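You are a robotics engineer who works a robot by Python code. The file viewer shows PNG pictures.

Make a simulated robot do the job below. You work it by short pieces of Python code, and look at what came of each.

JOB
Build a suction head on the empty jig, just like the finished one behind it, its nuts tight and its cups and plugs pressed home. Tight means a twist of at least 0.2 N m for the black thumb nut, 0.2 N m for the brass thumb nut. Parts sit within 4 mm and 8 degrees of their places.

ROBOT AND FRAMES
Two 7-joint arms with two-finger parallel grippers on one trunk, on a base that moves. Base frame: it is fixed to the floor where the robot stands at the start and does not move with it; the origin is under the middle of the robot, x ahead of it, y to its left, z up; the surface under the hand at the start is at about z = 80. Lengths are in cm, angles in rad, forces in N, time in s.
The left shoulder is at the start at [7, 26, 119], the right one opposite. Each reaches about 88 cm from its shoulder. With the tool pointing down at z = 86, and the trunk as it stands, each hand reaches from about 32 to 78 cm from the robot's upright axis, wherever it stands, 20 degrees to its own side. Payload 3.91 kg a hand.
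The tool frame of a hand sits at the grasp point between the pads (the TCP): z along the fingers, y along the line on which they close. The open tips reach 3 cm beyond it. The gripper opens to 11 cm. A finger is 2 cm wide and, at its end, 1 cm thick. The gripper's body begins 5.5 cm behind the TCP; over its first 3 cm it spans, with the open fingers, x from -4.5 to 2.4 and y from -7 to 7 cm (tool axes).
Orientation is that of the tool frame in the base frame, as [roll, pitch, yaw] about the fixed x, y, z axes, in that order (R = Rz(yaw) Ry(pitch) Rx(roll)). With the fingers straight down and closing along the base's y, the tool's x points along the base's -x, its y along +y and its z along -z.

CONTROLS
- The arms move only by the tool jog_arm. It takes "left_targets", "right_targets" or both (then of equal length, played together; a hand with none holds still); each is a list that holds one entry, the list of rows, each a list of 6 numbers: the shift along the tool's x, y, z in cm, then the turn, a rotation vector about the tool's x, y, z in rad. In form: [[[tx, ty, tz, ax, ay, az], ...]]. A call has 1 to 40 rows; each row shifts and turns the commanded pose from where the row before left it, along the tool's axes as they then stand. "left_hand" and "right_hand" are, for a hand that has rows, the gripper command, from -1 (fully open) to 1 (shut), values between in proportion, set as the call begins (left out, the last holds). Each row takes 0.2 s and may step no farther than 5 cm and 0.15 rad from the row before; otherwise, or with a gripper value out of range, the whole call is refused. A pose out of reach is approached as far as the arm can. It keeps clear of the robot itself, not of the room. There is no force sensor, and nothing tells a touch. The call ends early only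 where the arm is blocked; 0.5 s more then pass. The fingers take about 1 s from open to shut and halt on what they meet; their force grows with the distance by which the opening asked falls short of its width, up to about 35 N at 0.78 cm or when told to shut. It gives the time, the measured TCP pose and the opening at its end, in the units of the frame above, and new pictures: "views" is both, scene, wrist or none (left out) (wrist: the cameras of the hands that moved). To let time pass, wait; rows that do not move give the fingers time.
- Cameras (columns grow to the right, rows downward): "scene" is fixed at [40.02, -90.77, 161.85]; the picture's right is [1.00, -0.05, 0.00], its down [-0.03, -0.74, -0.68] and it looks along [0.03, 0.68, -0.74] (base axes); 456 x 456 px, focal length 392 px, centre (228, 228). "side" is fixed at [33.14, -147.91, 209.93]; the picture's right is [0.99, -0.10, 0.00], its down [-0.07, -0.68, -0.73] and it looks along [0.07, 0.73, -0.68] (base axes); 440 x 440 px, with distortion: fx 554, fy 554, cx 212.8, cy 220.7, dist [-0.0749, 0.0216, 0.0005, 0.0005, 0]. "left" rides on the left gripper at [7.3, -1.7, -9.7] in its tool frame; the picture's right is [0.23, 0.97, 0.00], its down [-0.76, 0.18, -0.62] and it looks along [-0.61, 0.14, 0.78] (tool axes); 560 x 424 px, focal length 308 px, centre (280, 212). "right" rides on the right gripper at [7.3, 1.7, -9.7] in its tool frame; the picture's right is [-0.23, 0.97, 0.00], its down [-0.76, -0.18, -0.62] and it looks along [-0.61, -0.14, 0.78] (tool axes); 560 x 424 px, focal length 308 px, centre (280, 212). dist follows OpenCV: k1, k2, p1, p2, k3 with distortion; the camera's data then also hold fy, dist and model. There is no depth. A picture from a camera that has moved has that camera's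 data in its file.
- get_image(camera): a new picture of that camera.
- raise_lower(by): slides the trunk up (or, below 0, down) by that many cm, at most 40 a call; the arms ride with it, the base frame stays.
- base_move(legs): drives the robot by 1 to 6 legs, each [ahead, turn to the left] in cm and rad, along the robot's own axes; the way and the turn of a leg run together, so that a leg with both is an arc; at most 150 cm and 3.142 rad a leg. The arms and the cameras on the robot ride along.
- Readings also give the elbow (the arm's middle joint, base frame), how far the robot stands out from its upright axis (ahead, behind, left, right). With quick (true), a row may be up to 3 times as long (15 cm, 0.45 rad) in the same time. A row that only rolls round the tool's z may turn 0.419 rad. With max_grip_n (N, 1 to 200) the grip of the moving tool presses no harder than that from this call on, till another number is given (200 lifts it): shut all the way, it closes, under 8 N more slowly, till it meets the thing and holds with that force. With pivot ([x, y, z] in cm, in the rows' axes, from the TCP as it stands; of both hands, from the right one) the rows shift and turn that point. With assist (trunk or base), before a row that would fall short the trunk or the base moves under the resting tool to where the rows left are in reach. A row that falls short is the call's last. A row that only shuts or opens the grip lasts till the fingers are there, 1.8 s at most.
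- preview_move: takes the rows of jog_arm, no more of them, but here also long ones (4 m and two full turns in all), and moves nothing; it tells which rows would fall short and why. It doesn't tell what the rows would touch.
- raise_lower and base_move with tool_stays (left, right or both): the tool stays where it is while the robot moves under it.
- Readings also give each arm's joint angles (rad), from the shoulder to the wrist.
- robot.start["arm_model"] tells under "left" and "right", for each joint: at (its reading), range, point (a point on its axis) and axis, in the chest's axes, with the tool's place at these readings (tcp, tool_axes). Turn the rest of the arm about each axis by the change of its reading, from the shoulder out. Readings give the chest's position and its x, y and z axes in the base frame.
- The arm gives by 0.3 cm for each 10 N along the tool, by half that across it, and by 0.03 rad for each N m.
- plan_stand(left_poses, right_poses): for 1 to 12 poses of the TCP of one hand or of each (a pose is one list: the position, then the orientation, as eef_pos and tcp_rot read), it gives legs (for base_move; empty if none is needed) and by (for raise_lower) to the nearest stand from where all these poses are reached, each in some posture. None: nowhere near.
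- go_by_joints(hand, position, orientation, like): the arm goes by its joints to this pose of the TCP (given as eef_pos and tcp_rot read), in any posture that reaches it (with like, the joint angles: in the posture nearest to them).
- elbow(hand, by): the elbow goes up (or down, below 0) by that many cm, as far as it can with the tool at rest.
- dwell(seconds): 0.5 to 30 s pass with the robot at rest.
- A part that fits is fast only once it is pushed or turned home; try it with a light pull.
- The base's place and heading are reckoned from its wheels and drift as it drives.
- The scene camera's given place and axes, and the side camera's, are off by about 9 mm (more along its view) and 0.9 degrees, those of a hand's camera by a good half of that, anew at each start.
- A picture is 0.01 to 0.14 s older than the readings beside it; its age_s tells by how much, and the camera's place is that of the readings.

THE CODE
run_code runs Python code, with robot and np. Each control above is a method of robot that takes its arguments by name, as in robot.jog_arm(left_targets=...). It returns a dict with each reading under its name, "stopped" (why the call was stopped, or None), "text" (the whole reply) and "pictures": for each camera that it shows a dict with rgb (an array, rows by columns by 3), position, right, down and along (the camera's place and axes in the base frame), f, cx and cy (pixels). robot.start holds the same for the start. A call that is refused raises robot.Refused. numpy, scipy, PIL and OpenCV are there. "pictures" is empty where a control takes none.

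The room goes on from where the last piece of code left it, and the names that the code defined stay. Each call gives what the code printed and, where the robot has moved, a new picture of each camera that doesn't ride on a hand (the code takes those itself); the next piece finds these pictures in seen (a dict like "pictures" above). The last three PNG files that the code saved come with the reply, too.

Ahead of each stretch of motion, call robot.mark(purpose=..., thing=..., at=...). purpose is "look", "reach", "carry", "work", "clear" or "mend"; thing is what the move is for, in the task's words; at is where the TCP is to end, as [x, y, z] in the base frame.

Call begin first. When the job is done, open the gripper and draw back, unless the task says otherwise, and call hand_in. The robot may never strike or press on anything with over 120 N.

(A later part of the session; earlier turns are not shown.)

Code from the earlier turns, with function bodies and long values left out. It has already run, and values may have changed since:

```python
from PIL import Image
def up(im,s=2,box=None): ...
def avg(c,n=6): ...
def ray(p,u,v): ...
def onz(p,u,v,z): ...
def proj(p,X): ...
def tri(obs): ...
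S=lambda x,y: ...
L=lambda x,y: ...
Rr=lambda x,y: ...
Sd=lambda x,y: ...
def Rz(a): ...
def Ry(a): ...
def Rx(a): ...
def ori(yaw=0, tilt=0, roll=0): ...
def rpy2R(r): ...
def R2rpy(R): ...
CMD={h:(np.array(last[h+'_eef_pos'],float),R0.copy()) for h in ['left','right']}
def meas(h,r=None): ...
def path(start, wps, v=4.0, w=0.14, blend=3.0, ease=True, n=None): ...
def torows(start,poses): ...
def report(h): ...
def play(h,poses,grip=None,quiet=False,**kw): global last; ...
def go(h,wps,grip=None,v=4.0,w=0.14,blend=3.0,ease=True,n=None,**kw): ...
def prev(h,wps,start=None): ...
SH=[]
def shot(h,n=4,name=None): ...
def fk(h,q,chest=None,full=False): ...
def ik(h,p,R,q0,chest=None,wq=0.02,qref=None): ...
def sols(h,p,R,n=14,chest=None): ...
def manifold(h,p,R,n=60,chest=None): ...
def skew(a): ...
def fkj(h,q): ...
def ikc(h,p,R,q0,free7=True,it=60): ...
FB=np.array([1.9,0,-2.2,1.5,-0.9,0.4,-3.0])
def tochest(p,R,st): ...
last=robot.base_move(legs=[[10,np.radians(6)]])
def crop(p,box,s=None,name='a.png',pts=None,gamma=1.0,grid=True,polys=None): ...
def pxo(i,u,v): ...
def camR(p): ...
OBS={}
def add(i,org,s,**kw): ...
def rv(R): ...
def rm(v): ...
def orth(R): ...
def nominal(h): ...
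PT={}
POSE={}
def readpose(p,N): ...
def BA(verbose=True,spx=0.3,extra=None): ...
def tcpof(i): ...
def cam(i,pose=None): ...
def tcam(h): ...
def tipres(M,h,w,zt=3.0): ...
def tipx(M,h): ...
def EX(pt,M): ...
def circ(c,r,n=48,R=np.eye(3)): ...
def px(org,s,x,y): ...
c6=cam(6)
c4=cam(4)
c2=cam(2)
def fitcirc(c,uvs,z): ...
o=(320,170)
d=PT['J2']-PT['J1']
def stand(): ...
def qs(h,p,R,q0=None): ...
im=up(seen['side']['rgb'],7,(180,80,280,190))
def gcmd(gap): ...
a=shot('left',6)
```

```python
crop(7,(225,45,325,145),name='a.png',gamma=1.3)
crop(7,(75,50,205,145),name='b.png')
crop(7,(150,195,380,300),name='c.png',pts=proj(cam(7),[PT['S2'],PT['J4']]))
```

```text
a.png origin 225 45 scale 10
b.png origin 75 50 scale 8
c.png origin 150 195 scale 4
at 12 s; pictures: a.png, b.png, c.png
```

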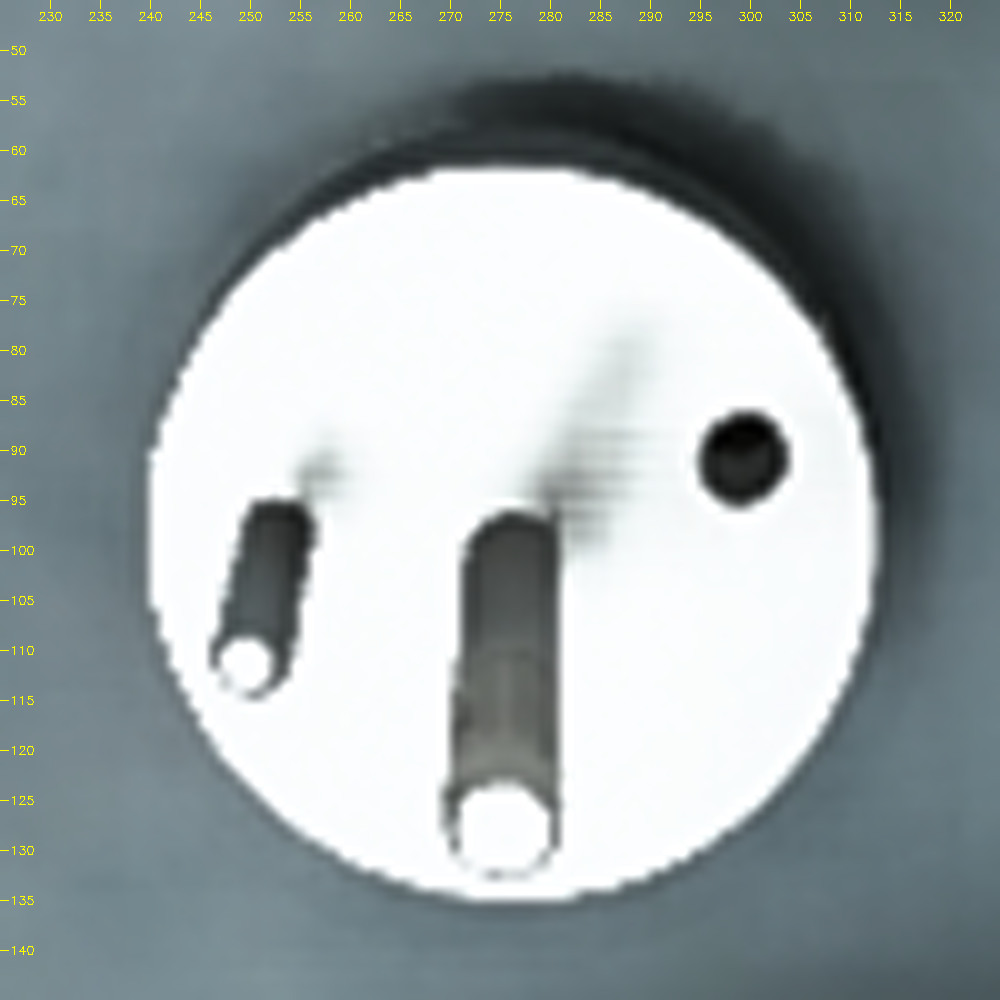

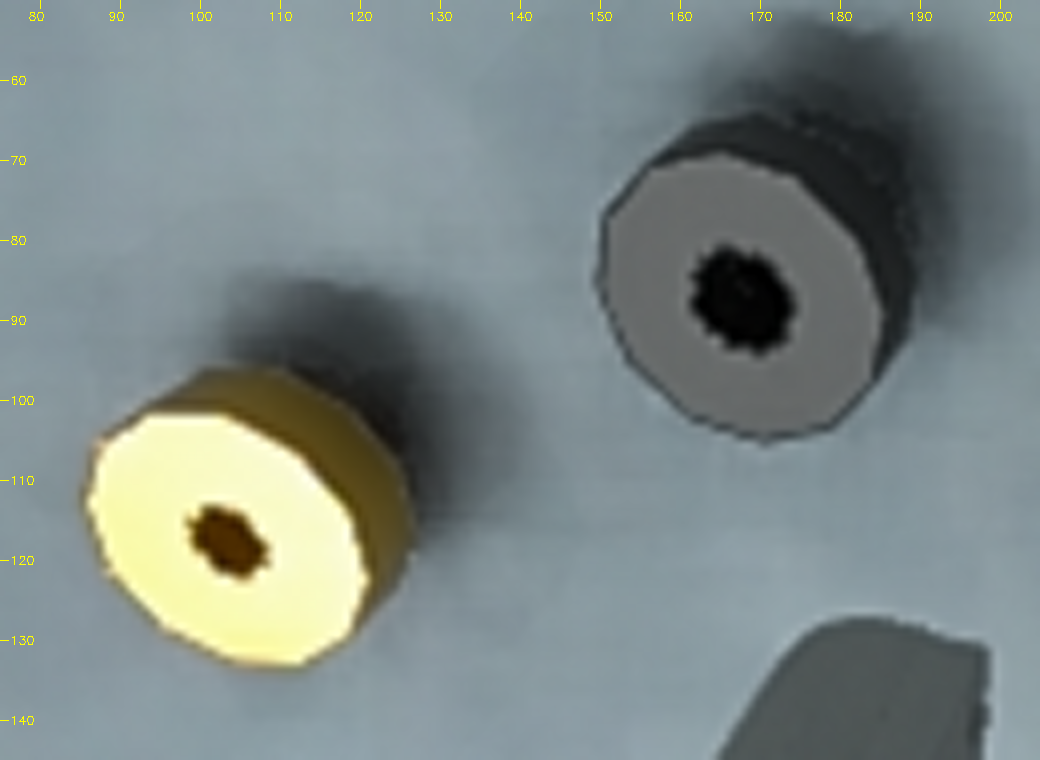

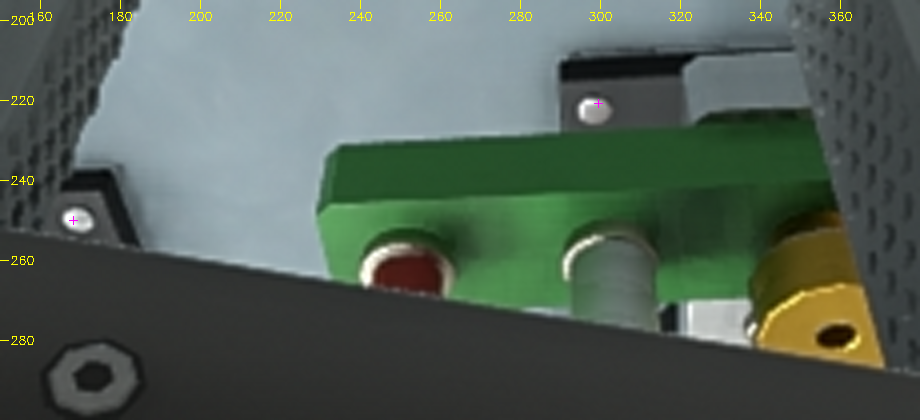

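```python
add(7,(225,45),10,FH2=(743,459),FT=(505,829),FD=(246,665))
add(7,(75,50),8,KN=(742,299),BN=(228,541))
add(7,(150,195),4,S2=(594,110),J4=(77,219))
add(6,(320,170),13,FH2=(348,594),FD=(579,588),FT=(456,875))
add(6,(320,170),13,FH1=(277,400))
import inspect
BA(extra=EX)
c7=cam(7);c6=cam(6)
zf=PT['FH2'][2]
C,r,e=fitcirc(c7,[px((225,45),10,*q) for q in [(149,500),(230,285),(500,166),(760,265),(878,540),(780,800),(530,903),(250,780)]],zf); print('flange7',C,r,e)
C6,r,e=fitcirc(c6,[px((320,170),13,*q) for q in [(128,485),(200,375),(400,291),(560,305),(693,435),(620,565),(330,645),(200,600)]],zf); print('flange6',C6,r,e)
for z in [79.8,80,80.2]:
    print('flange bottom',fitcirc(c6,[px((320,170),13,*q) for q in [(134,370),(200,282),(300,230),(450,205),(560,228),(650,285)]],z))
for n in ['FH1','FH2','FD','FT']:
    d=PT[n]-C; print(n,'r %.2f ang %.1f'%(np.hypot(*d[:2]),np.degrees(np.arctan2(d[1],d[0]))))
def fkw(h,r=None):
    r=r or last; p,Q,_,_=fkj(h,np.array(r[h+'_joint angles'])); Rb=Rz(6.29); return Rb@p+[9.72,0.58,128.0],Rb@Q
p,Q=fkw('left'); print(p,POSE[7][0],meas('left')[0],np.degrees(rv(Q@POSE[7][1].T)),np.degrees(rv(POSE[7][1]@CMD['left'][1].T)))
```

```text
left dpos [ 0.08  0.07 -0.11] +- [0.04 0.03 0.04] drot [-0.21  0.14 -0.47] +- [0.12 0.09 0.13]
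right dpos [0.69 0.21 0.14] +- [0.08 0.09 0.06] drot [ 0.13 -0.01  0.02] +- [0.34 0.32 0.15]
scene dpos [-0.  0.  0.] +- [0.8 0.8 0.8] drot [-0.  0. -0.] +- [0.69 0.69 0.69]
side dpos [ 0.  0. -0.] +- [0.8 0.8 0.8] drot [-0.  0.  0.] +- [0.69 0.69 0.69]
odo [-0.05 -0.07] 0.31451431039398875
rms px 0.13774501762268546
 big 4 FT [0.08 0.86]
BN [59.79 22.33 82.03] +- [0.06 0.06 0.09]
D0 [57.62 31.47 81.13] +- [0.09 0.15 0.17]
D1 [59.31 30.85 81.18] +- [0.09 0.12 0.15]
FD [71.13 21.46 83.72] +- [0.05 0.05 0.1 ]
FH1 [72.45 19.24 81.11] +- [0.19 0.12 0.23]
FH2 [74.72 21.42 81.16] +- [0.06 0.06 0.12]
FT [72.9  20.95 86.01] +- [0.05 0.05 0.1 ]
J1 [50.26 -1.34 81.12] +- [0.15 0.07 0.35]
J2 [51.28  7.78 81.04] +- [0.15 0.08 0.33]
J3 [57.44 -2.08 81.18] +- [0.2  0.08 0.35]
J4 [58.41  7.06 81.12] +- [0.05 0.05 0.11]
KN [65.51 23.59 82.05] +- [0.06 0.05 0.11]
P1 [56.29  2.68 84.8 ] +- [0.11 0.05 0.23]
P2 [53.56  4.6  85.01] +- [0.08 0.06 0.19]
S1 [72.   -0.62 80.98] +- [0.32 0.07 0.36]
S2 [72.87  8.5  81.06] +- [0.06 0.06 0.11]
SH_ [76.29  1.78 87.77] +- [0.26 0.06 0.22]
SK [75.86  3.55 90.81] +- [0.23 0.06 0.17]
flange7 [72.9  20.98 81.16] 2.785382437111031 0.0535964891509737
flange6 [72.87 20.98 81.16] 2.7643454083903256 0.0636056750636036
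flange bottom (array([73.1 , 21.19, 79.8 ]), np.float64(2.8090829453615345), np.float64(0.02042960924661319))
flange bottom (array([72.92, 21.06, 80.  ]), np.float64(2.7891129809525927), np.float64(0.02028437374589087))
flange bottom (array([72.73, 20.92, 80.2 ]), np.float64(2.769143016544768), np.float64(0.020139138244304355))
FH1 r 1.80 ang -104.4
FH2 r 1.87 ang 13.7
FD r 1.83 ang 164.6
FT r 0.03 ang -98.8
[73.1  21.53 94.97] [73.24 21.51 94.85] [73.17 21.46 94.8 ] [-0.11 -0.02 -0.01] [-0.14  0.06  0.34]
at 12 s; pictures: none, as the robot has not moved
```

```python
LOG=[]
BIAS={h:(np.zeros(3),np.eye(3)) for h in ['left','right']}
def shot(h,n=5,upd=True):
    rs=[robot.get_image(camera=h) for i in range(n)]
    p=dict(rs[0]['pictures'][h]); p['rgb']=np.mean([r['pictures'][h]['rgb'].astype(float) for r in rs],0).round().astype(np.uint8)
    p['cam']=h
    if h in('left','right'):
        p['tcp']=meas(h); p['cmd']=CMD[h]; p['gap']=last[h+'_finger_gap']; p['q']=np.array(last[h+'_joint angles']); p['chest']=last['chest position']
    SH.append(p); i=len(SH)-1
    if 'tcp' in p:
        t,R=tcpof(i); f,Q=fkw(h)
        print('shot',i,h,'est',t,'est-cmd',t-CMD[h][0],np.degrees(rv(R@CMD[h][1].T)),'est-fk',t-f,np.degrees(rv(R@Q.T)))
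    else: print('shot',i,h)
    return i
def setbias(i):
    h=SH[i]['cam']; t,R=tcpof(i); c=SH[i]['cmd']; BIAS[h]=(t-c[0],R@c[1].T)
def W(h,p,R): return (np.array(p,float)-BIAS[h][0],BIAS[h][1].T@R)
def gow(h,wps,**kw): return go(h,[W(h,p,R) for p,R in wps],**kw)
def grip(h,gap=None,force=None):
    kw={} if force is None else dict(max_grip_n=force)
    return play(h,[CMD[h]],grip=1.0 if gap is None else gcmd(gap),**kw)
setbias(7)
gow('left',[((72.9,20.97,89),ori(246)),((72.9,20.97,83.32),ori(246))],v=2.5)
i=shot('left')
crop(i,(150,80,420,290),pts=proj(cam(i),[PT['FH2'],PT['FT'],PT['FD'],PT['FH1']]))
```

```text
left pos [72.88 21.07 83.45] err [ 0.22  0.11 -0.02] rot err(deg) [0.18 0.08 0.11] gap 7.59 q [ 1.35 -0.09 -2.11  0.46 -1.13  0.34  0.16] t 14.1 chestz 128.07
shot 8 left est [72.94 21.13 83.41] est-cmd [ 0.27  0.16 -0.06] [0.22 0.11 0.17] est-fk [ 0.21 -0.   -0.06] [ 0.03 -0.08 -0.06]
a.png origin 150 80 scale 4
at 14 s; pictures: scene, side, a.png
```

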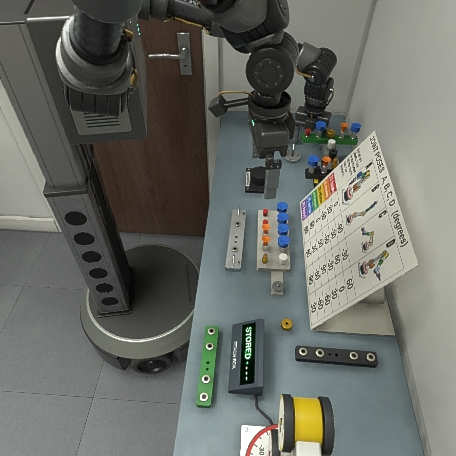

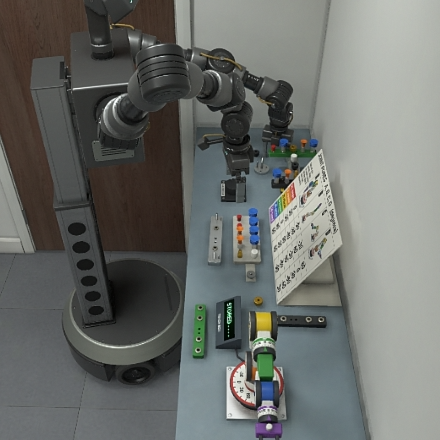

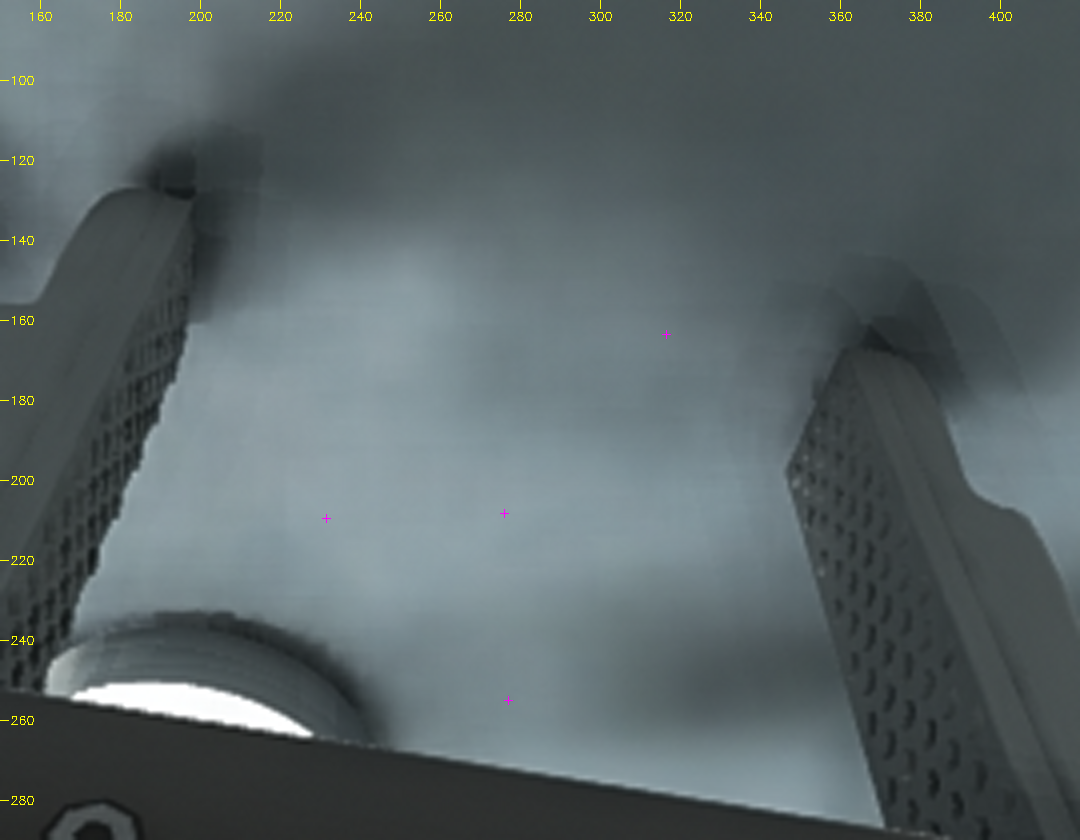

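```python
print(last['text'])
i=shot('scene');j=shot('side')
a=crop(0,(240,105,375,205),s=7,name=None);b=crop(i,(240,105,375,205),s=7,name='a.png');crop(j,(210,105,330,215),name='b.png')
crop(8,(0,0,560,320),2,name='c.png',gamma=0.7)
```

```text
time_s: 14.1
left_eef_pos: [72.88, 21.07, 83.45]
left_tcp_rot: [-3.139, -0.005, 1.148]
left_finger_gap: 7.59
left_joint angles: [1.349, -0.094, -2.11, 0.457, -1.126, 0.34, 0.159]
left_elbow: [50.56, 25.06, 118.19]
right_eef_pos: [49.4, -34.32, 116.98]
right_tcp_rot: [-3.14, 0.001, -3.033]
right_finger_gap: 10.99
right_joint angles: [-0.244, 2.449, 0.197, 2.372, -0.815, 0.452, 2.761]
right_elbow: [32.12, -46.81, 155.96]
left joints allow a turn about the tool's z of: [3.491, -2.967]
trunk travel left (down, up): [-79.0, 15.0]
robot x, y, heading: [9.73, 0.6, 0.11]
stands out: [71.0, 28.4, 32.3, 57.7]
chest position: [9.82, 0.5, 128.07]
chest axes: [[0.994, 0.1095, -0.0002], [-0.1095, 0.994, 0.0001], [0.0002, -0.0001, 1.0]]
shot 9 scene
shot 10 side
a.png origin 240 105 scale 7
b.png origin 210 105 scale 9
c.png origin 0 0 scale 2
at 14 s; pictures: a.png, b.png, c.png
```

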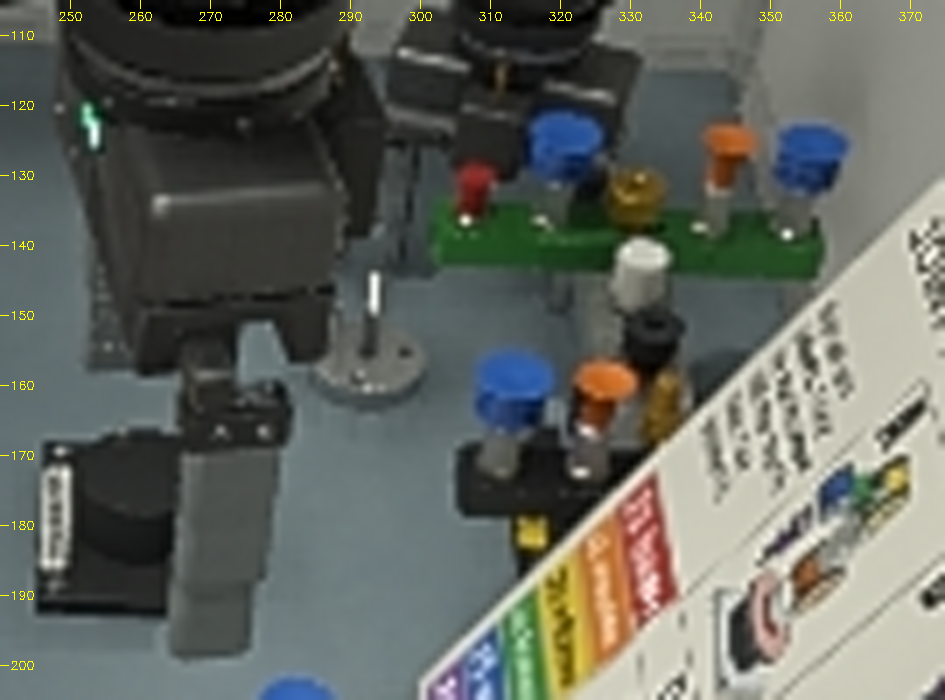

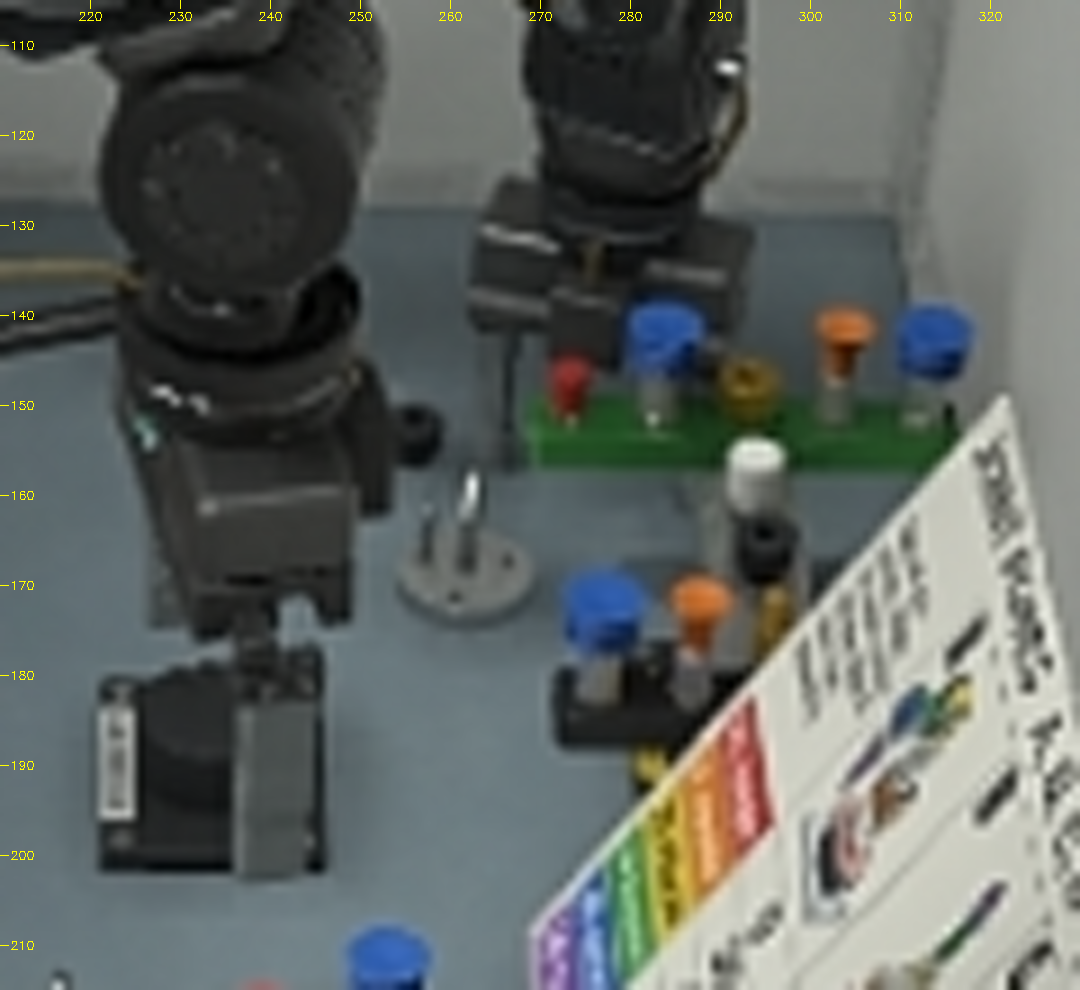

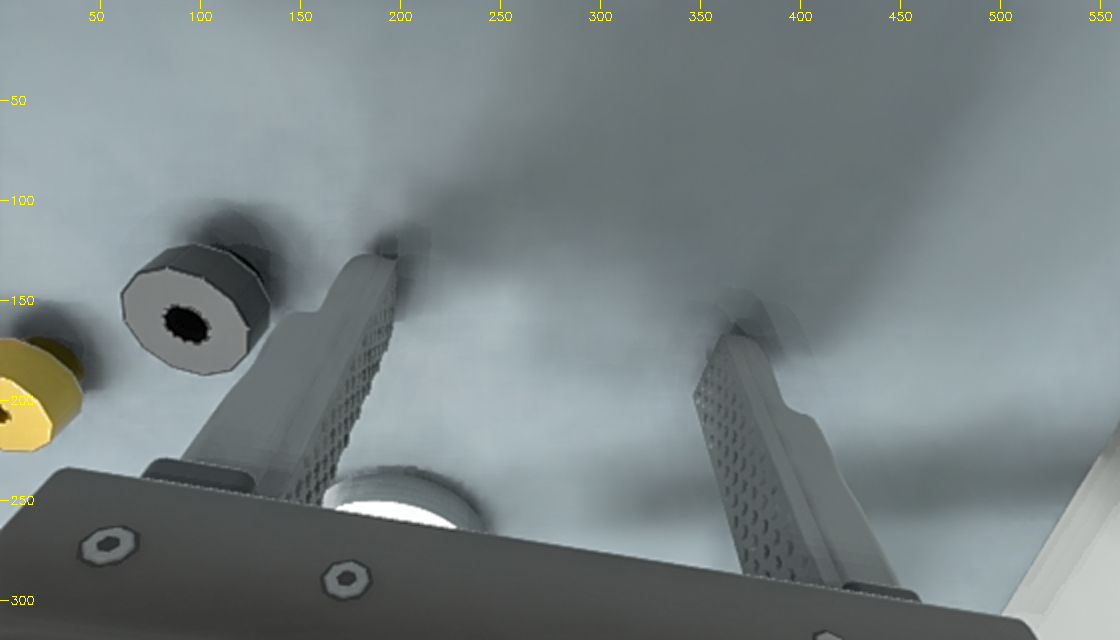

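```python
crop(8,(0,105,250,275),name='a.png',pts=proj(cam(8),[PT['KN'],PT['BN']]))
crop(0,(238,155,288,200),name='b.png',gamma=0.7)
crop(1,(214,168,258,208),name='c.png',gamma=0.7)
c8=cam(8)
print(fitcirc(c8,[px((150,80),4,*q) for q in [(70,636),(130,617),(200,613),(270,630),(330,672),(366,722)]],80.13))
print(fitcirc(c8,[px((150,80),4,*q) for q in [(72,698),(110,686),(160,683),(220,690),(270,708),(312,735)]],81.15))
```

```text
a.png origin 0 105 scale 4
b.png origin 238 155 scale 22
c.png origin 214 168 scale 25
(array([66.71, 14.97, 80.13]), np.float64(2.6600144312502185), np.float64(0.03611015983902233))
(array([66.61, 14.68, 81.15]), np.float64(2.559539232371231), np.float64(0.013850174209885324))
at 14 s; pictures: a.png, b.png, c.png
```

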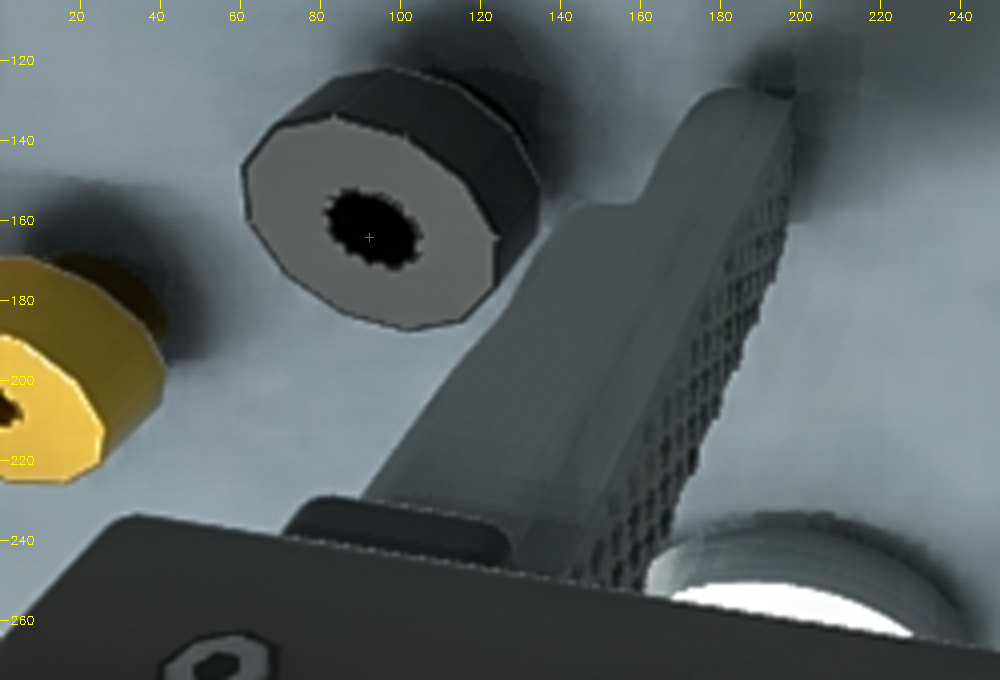

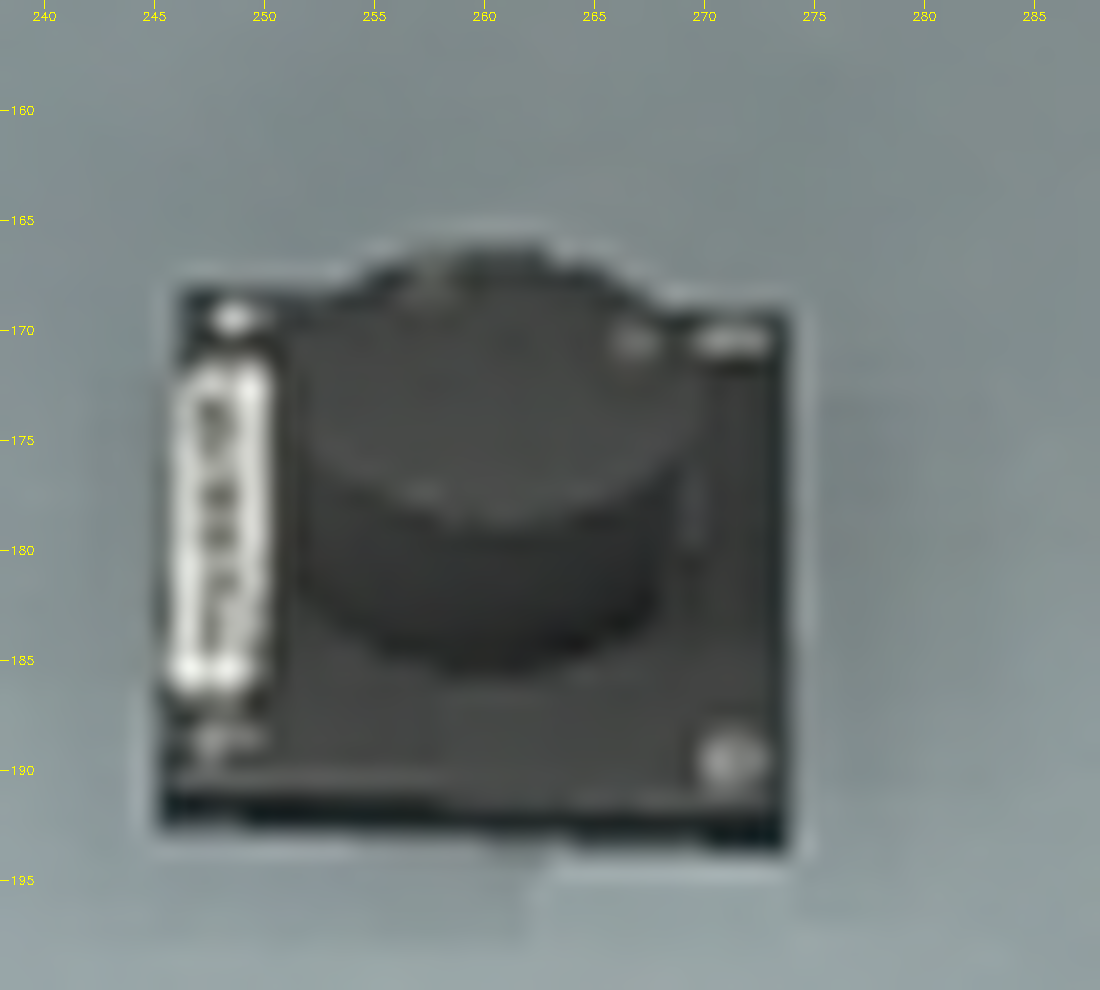

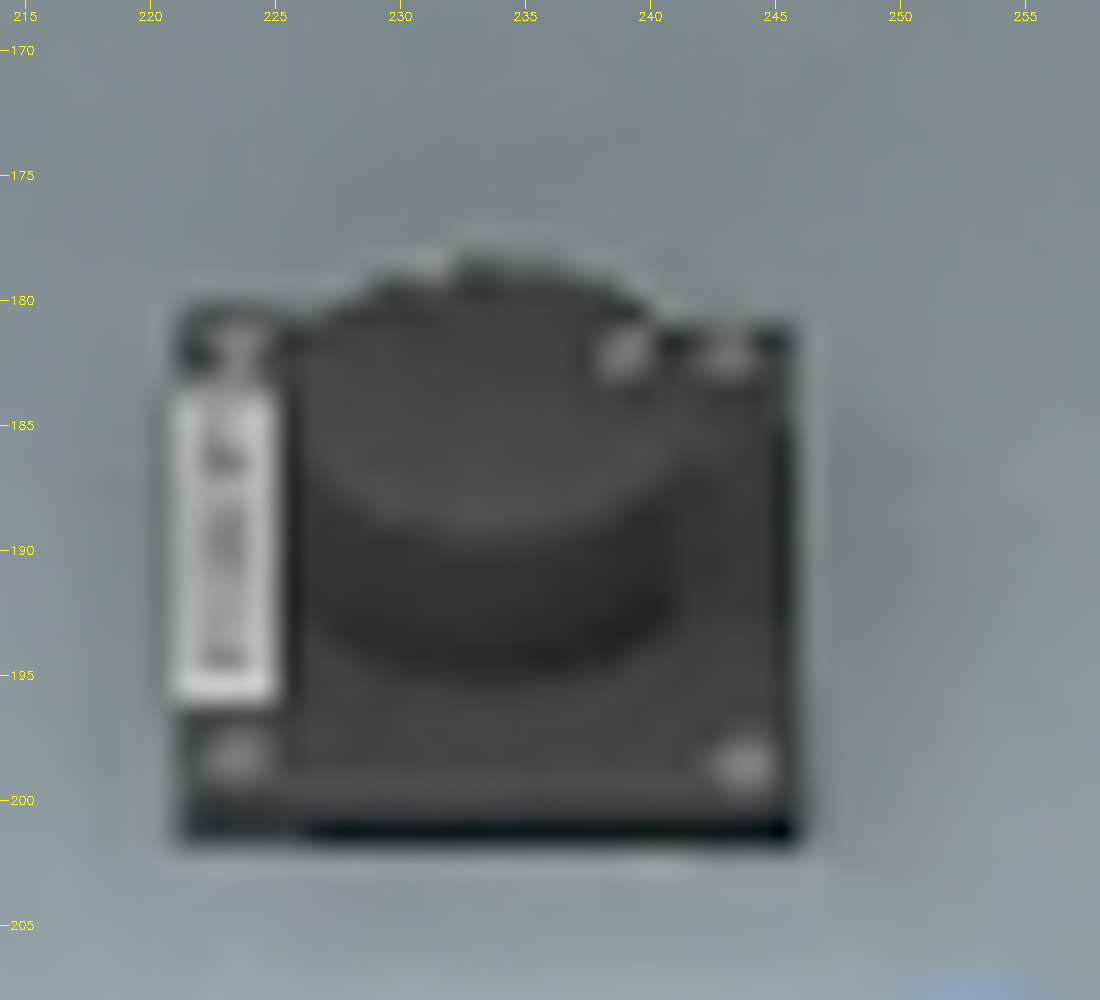

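```python
robot.mark(purpose='mend',thing='the flange, which has moved: reach for its stud',at=[66.6,14.6,87.1])
setbias(8)
gow('left',[((72.2,21.5,91),ori(244)),((68,19,96),ori(215)),((66.4,14.7,93.5),ori(188))],grip=gcmd(2.6),v=3.5,blend=2.5)
i=shot('left')
crop(i,(0,0,560,300),2,gamma=0.8)
```

```text
left pos [66.3  14.58 93.42] err [ 0.17  0.04 -0.14] rot err(deg) [ 0.12  0.15 -0.15] gap 2.59 q [ 1.62  0.07 -2.01  1.28 -1.17  0.17 -0.32] t 16.6 chestz 127.79
shot 11 left est [66.34 14.51 93.37] est-cmd [ 0.22 -0.02 -0.19] [ 0.12  0.12 -0.17] est-fk [ 0.12 -0.11 -0.36] [-0.02  0.05 -0.03]
a.png origin 0 0 scale 2
at 17 s; pictures: scene, side, a.png
```

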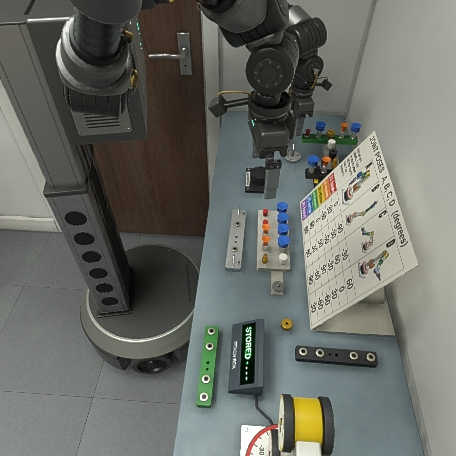

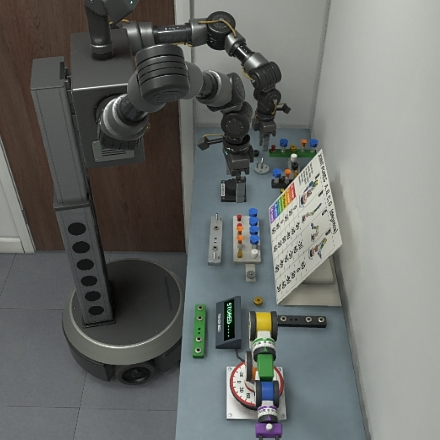

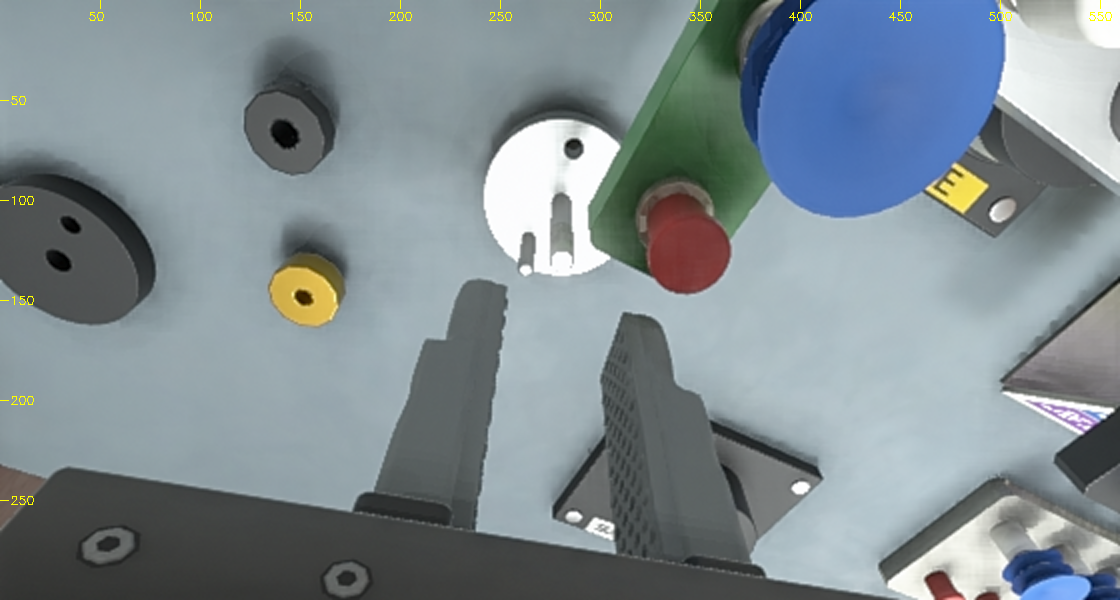

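```python
crop(11,(235,45,375,155),name='a.png',gamma=1.2)
crop(11,(10,35,185,170),name='b.png',gamma=0.8)
crop(11,(270,85,530,270),name='c.png',pts=proj(cam(11),[PT[k] for k in ['S2','J2','J3']]))
```

```text
a.png origin 235 45 scale 8
b.png origin 10 35 scale 6
c.png origin 270 85 scale 4
at 17 s; pictures: a.png, b.png, c.png
```

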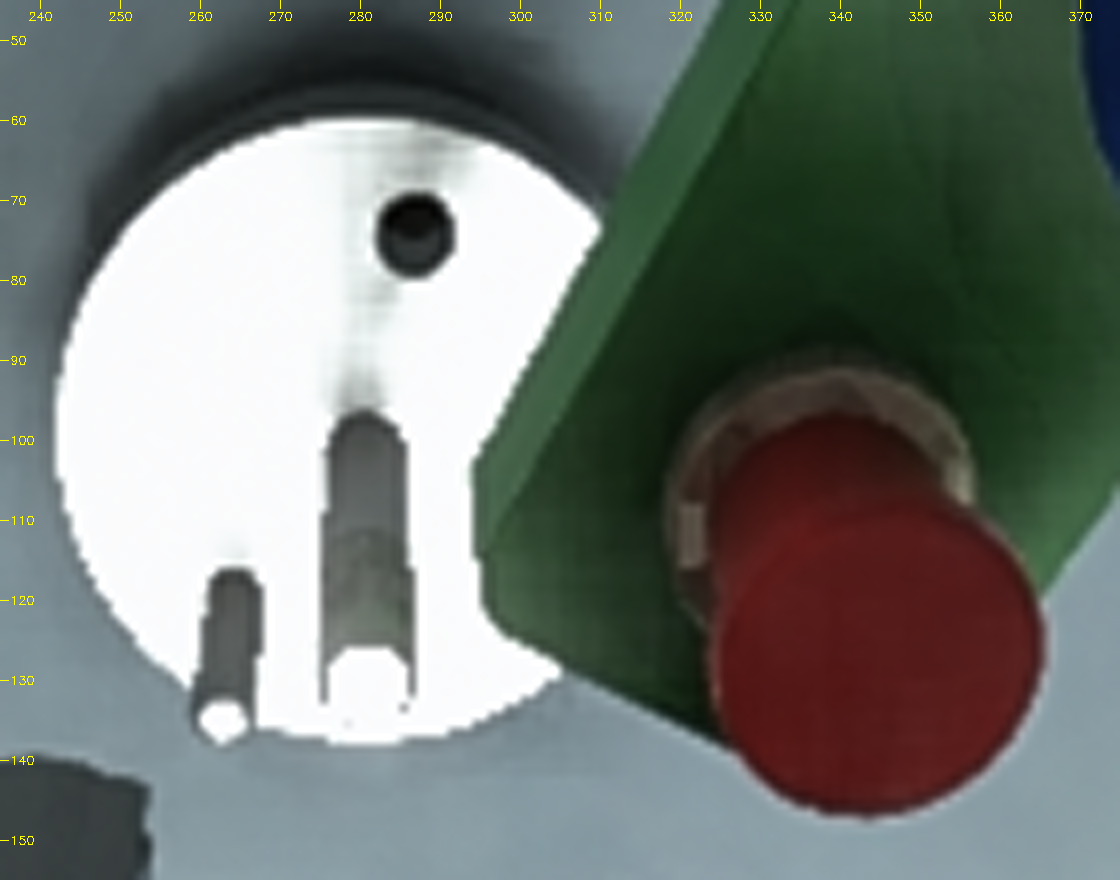

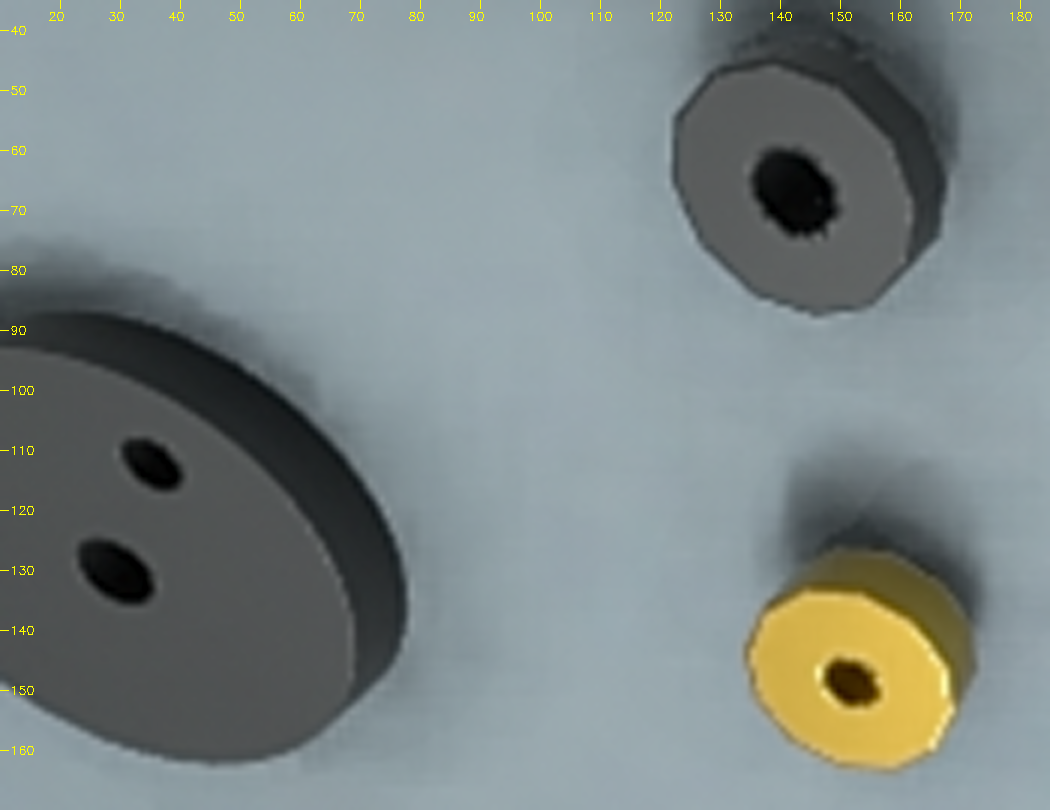

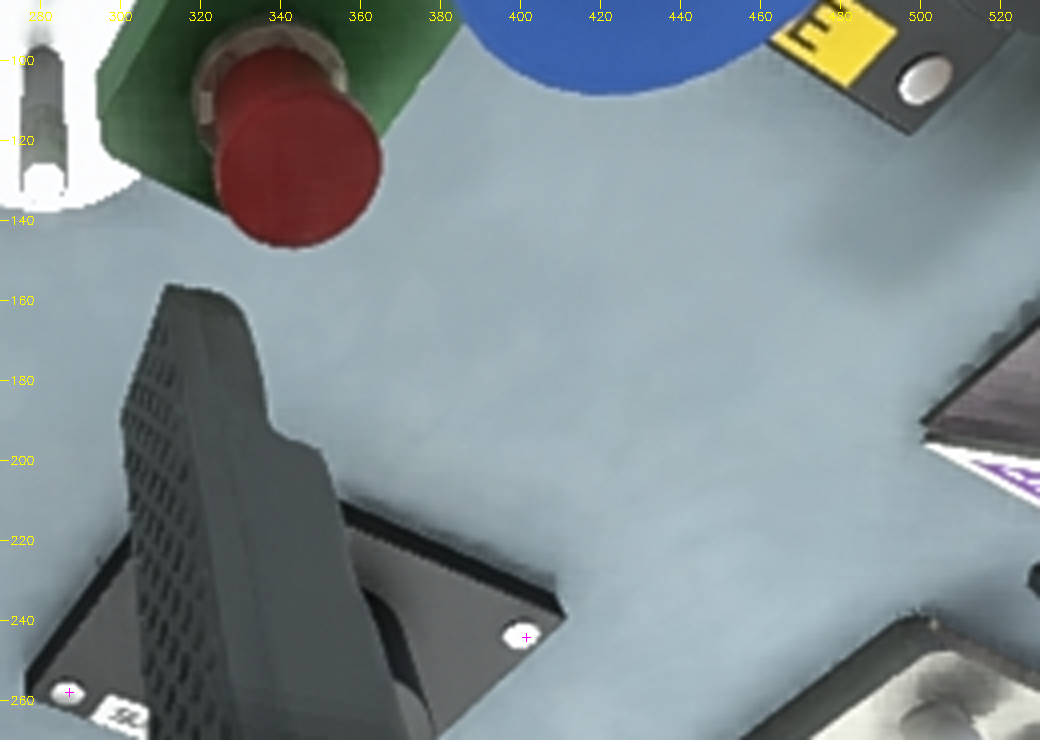

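```python
add(11,(10,35),6,KN=(794,191),BN=(851,683),D0=(116,571),D1=(152,464))
add(11,(270,85),4,S1=(926,79),J3=(521,635),J2=(67,692))
add(8,(0,105),4,KN=(373,229))
add(11,(235,45),8,SR=(879,660)); add(6,(130,130),5,SR=(889,602)); add(4,(190,55),5,SR=(353,832))
del OBS[(4,'FT')]
BA(extra=EX)
c=cam(11); zf=PT['FH2'][2]
C,r,e=fitcirc(c,[px((235,45),8,*q) for q in [(55,430),(120,240),(350,117),(560,190),(100,610),(350,745),(520,700)]],zf); print('flange',C,r,e)
for n,X in dict(top=onz(c,*px((235,45),8,368,688),PT['FT'][2]),h=onz(c,*px((235,45),8,415,235),zf),dow=onz(c,*px((235,45),8,224,720),PT['FD'][2])).items():
    d=X-C; print(n,X,'r %.2f ang %.1f'%(np.hypot(*d[:2]),np.degrees(np.arctan2(d[1],d[0]))))
print('bar corner',onz(c,*px((235,45),8,490,620),89),onz(c,*px((235,45),8,720,745),89))
print('red',fitcirc(c,[px((235,45),8,*q) for q in [(715,670),(870,815),(1043,640),(900,503)]],PT['SR'][2]))
for z in [93.5,94,94.5]: print('blue',fitcirc(c,[(x/2,y/2) for x,y in [(758,130),(850,217),(960,160),(1004,40),(800,30)]],z))
```

```text
left dpos [ 0.03  0.03 -0.17] +- [0.03 0.03 0.03] drot [-0.11  0.17 -0.45] +- [0.09 0.07 0.09]
right dpos [0.69 0.21 0.14] +- [0.08 0.09 0.06] drot [ 0.13 -0.01  0.02] +- [0.34 0.32 0.15]
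scene dpos [ 0. -0. -0.] +- [0.8 0.8 0.8] drot [ 0. -0.  0.] +- [0.69 0.69 0.69]
side dpos [-0.  0. -0.] +- [0.8 0.8 0.8] drot [ 0. -0.  0.] +- [0.69 0.69 0.69]
odo [-0.1  -0.04] 0.26905421867372875
rms px 0.10734306574434299
BN [59.73 22.35 81.97] +- [0.04 0.04 0.06]
D0 [57.49 31.34 81.25] +- [0.05 0.05 0.07]
D1 [59.18 30.78 81.25] +- [0.05 0.05 0.07]
FD [71.11 21.48 83.67] +- [0.04 0.04 0.07]
FH1 [72.32 19.19 81.15] +- [0.18 0.11 0.21]
FH2 [74.71 21.44 81.09] +- [0.04 0.04 0.09]
FT [72.88 20.97 86.  ] +- [0.04 0.04 0.07]
J1 [50.2  -1.36 81.06] +- [0.14 0.06 0.31]
J2 [51.23  7.78 80.95] +- [0.05 0.05 0.08]
J3 [57.41 -2.09 81.03] +- [0.06 0.05 0.08]
J4 [58.36  7.05 81.04] +- [0.04 0.04 0.08]
KN [65.46 23.6  81.97] +- [0.04 0.03 0.07]
P1 [56.26  2.66 84.71] +- [0.1  0.04 0.21]
P2 [53.51  4.58 84.95] +- [0.07 0.04 0.17]
S1 [71.91 -0.65 80.97] +- [0.05 0.05 0.07]
S2 [72.85  8.49 80.98] +- [0.05 0.05 0.08]
SH_ [76.07  1.76 87.87] +- [0.25 0.05 0.21]
SK [75.67  3.53 90.88] +- [0.22 0.05 0.16]
SR [69.77 13.05 91.9 ] +- [0.04 0.04 0.06]
flange [66.3  14.4  81.09] 2.783210934848017 0.047966663547795996
top [66.3  14.35 86.  ] r 0.05 ang -87.7
h [68.22 14.66 81.09] r 1.93 ang 7.8
dow [64.63 15.   83.67] r 1.78 ang 160.0
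bar corner [68.21 14.31 89.  ] [67.99 12.66 89.  ]
red (array([69.75, 13.04, 91.9 ]), np.float64(0.7936119773259049), np.float64(0.0037414002572370153))
blue (array([73.27, 12.21, 93.5 ]), np.float64(1.6528603045121655), np.float64(0.036884081937173185))
blue (array([73.28, 12.46, 94.  ]), np.float64(1.5683514194132087), np.float64(0.034998240385736956))
blue (array([73.29, 12.72, 94.5 ]), np.float64(1.4838425343147497), np.float64(0.03311239883292516))
at 17 s; pictures: none, as the robot has not moved
```

```python
setbias(11)
gow('left',[((66.03,14.41,91.3),ori(176)),((66.03,14.41,86.95),ori(176))],v=2.0,blend=1)
i=shot('left')
crop(i,(190,110,400,280),pts=proj(cam(i),[[66.3,14.38,86],[68.22,14.66,81.09],[64.63,15,83.67]]))
```

```text
left pos [66.06 14.45 87.12] err [0.29 0.03 0.02] rot err(deg) [0.15 0.24 0.05] gap 2.59 q [ 1.52  0.03 -2.09  1.19 -1.06  0.14 -0.54] t 18.2 chestz 127.79
shot 12 left est [66.03 14.47 87.07] est-cmd [ 0.26  0.05 -0.03] [ 0.12  0.27 -0.03] est-fk [ 0.15 -0.07 -0.23] [-0.01 -0.01 -0.04]
a.png origin 190 110 scale 5
at 18 s; pictures: scene, side, a.png
```

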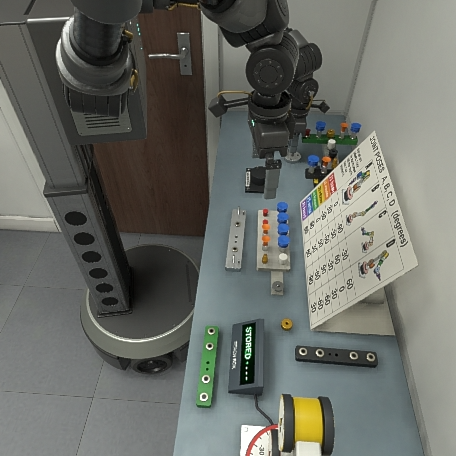

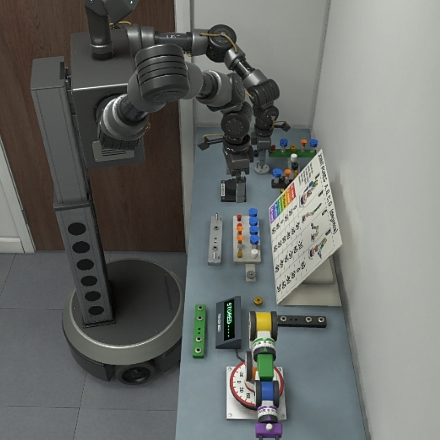

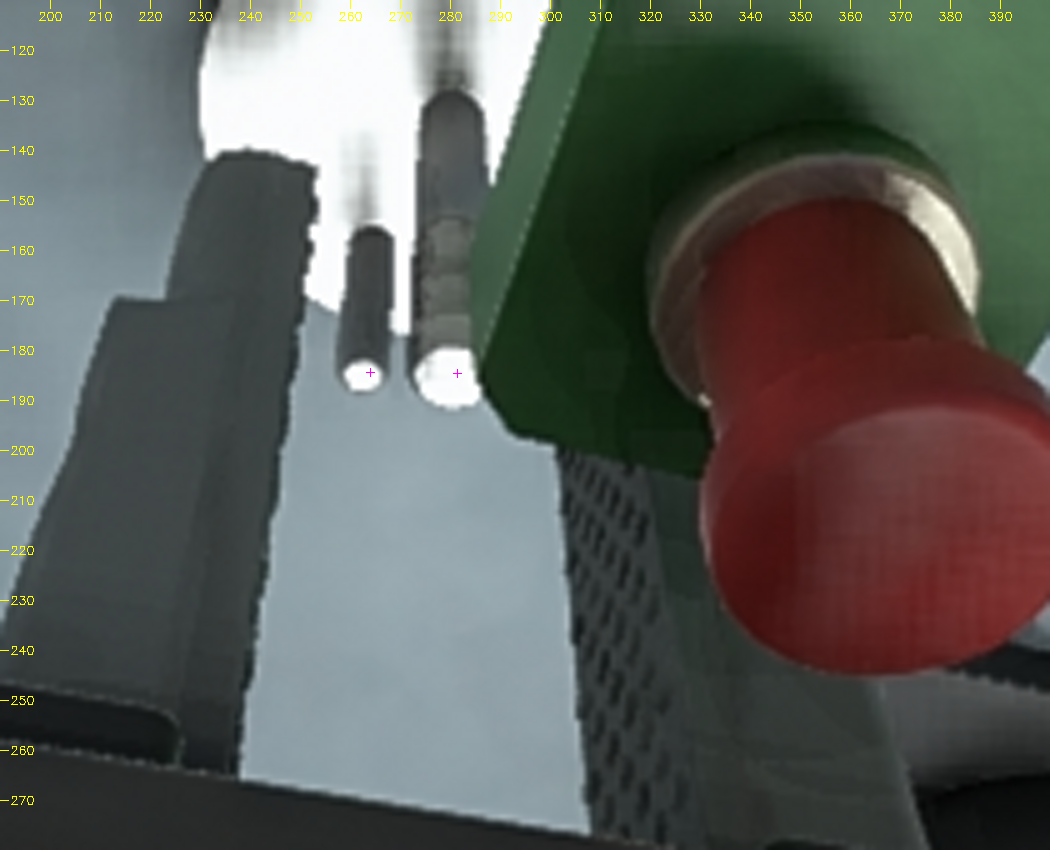

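```python
grip('left',force=25)
print(last['left_finger_gap'])
i=shot('left')
crop(i,(200,70,360,210),name='a.png',gamma=1.3)
assert 0.3<last['left_finger_gap']<1.1
robot.mark(purpose='carry',thing='the flange, onto the pins of the empty jig',at=[54.3,3,91])
gow('left',[((65.8,14.4,89),ori(176)),((62,13.5,94.5),ori(182)),((60,7.5,96),ori(255))],v=3,blend=1.5)
i=shot('left')
crop(i,(0,0,560,300),2,name='b.png',gamma=0.8)
```

```text
left pos [66.1  14.42 87.09] err [ 0.33 -0.   -0.01] rot err(deg) [0.15 0.24 0.05] gap 0.66 q [ 1.52  0.03 -2.09  1.19 -1.06  0.15 -0.54] t 19.3 chestz 127.79
0.66
shot 13 left est [66.07 14.44 87.04] est-cmd [ 0.3   0.02 -0.06] [ 0.14  0.28 -0.04] est-fk [ 0.16 -0.07 -0.26] [-0.01 -0.03  0.03]
a.png origin 200 70 scale 7
left pos [59.89  7.57 95.93] err [ 0.15  0.06 -0.22] rot err(deg) [ 0.15 -0.16 -0.23] gap 0.66 q [ 1.66 -0.   -1.93  1.52 -1.22  0.1   1.16] t 22.6 chestz 128.06
shot 14 left est [59.98  7.55 96.01] est-cmd [ 0.24  0.03 -0.14] [ 0.14 -0.16 -0.24] est-fk [ 0.16 -0.04  0.03] [-0.05 -0.07 -0.12]
b.png origin 0 0 scale 2
at 23 s; pictures: scene, side, a.png, b.png
```

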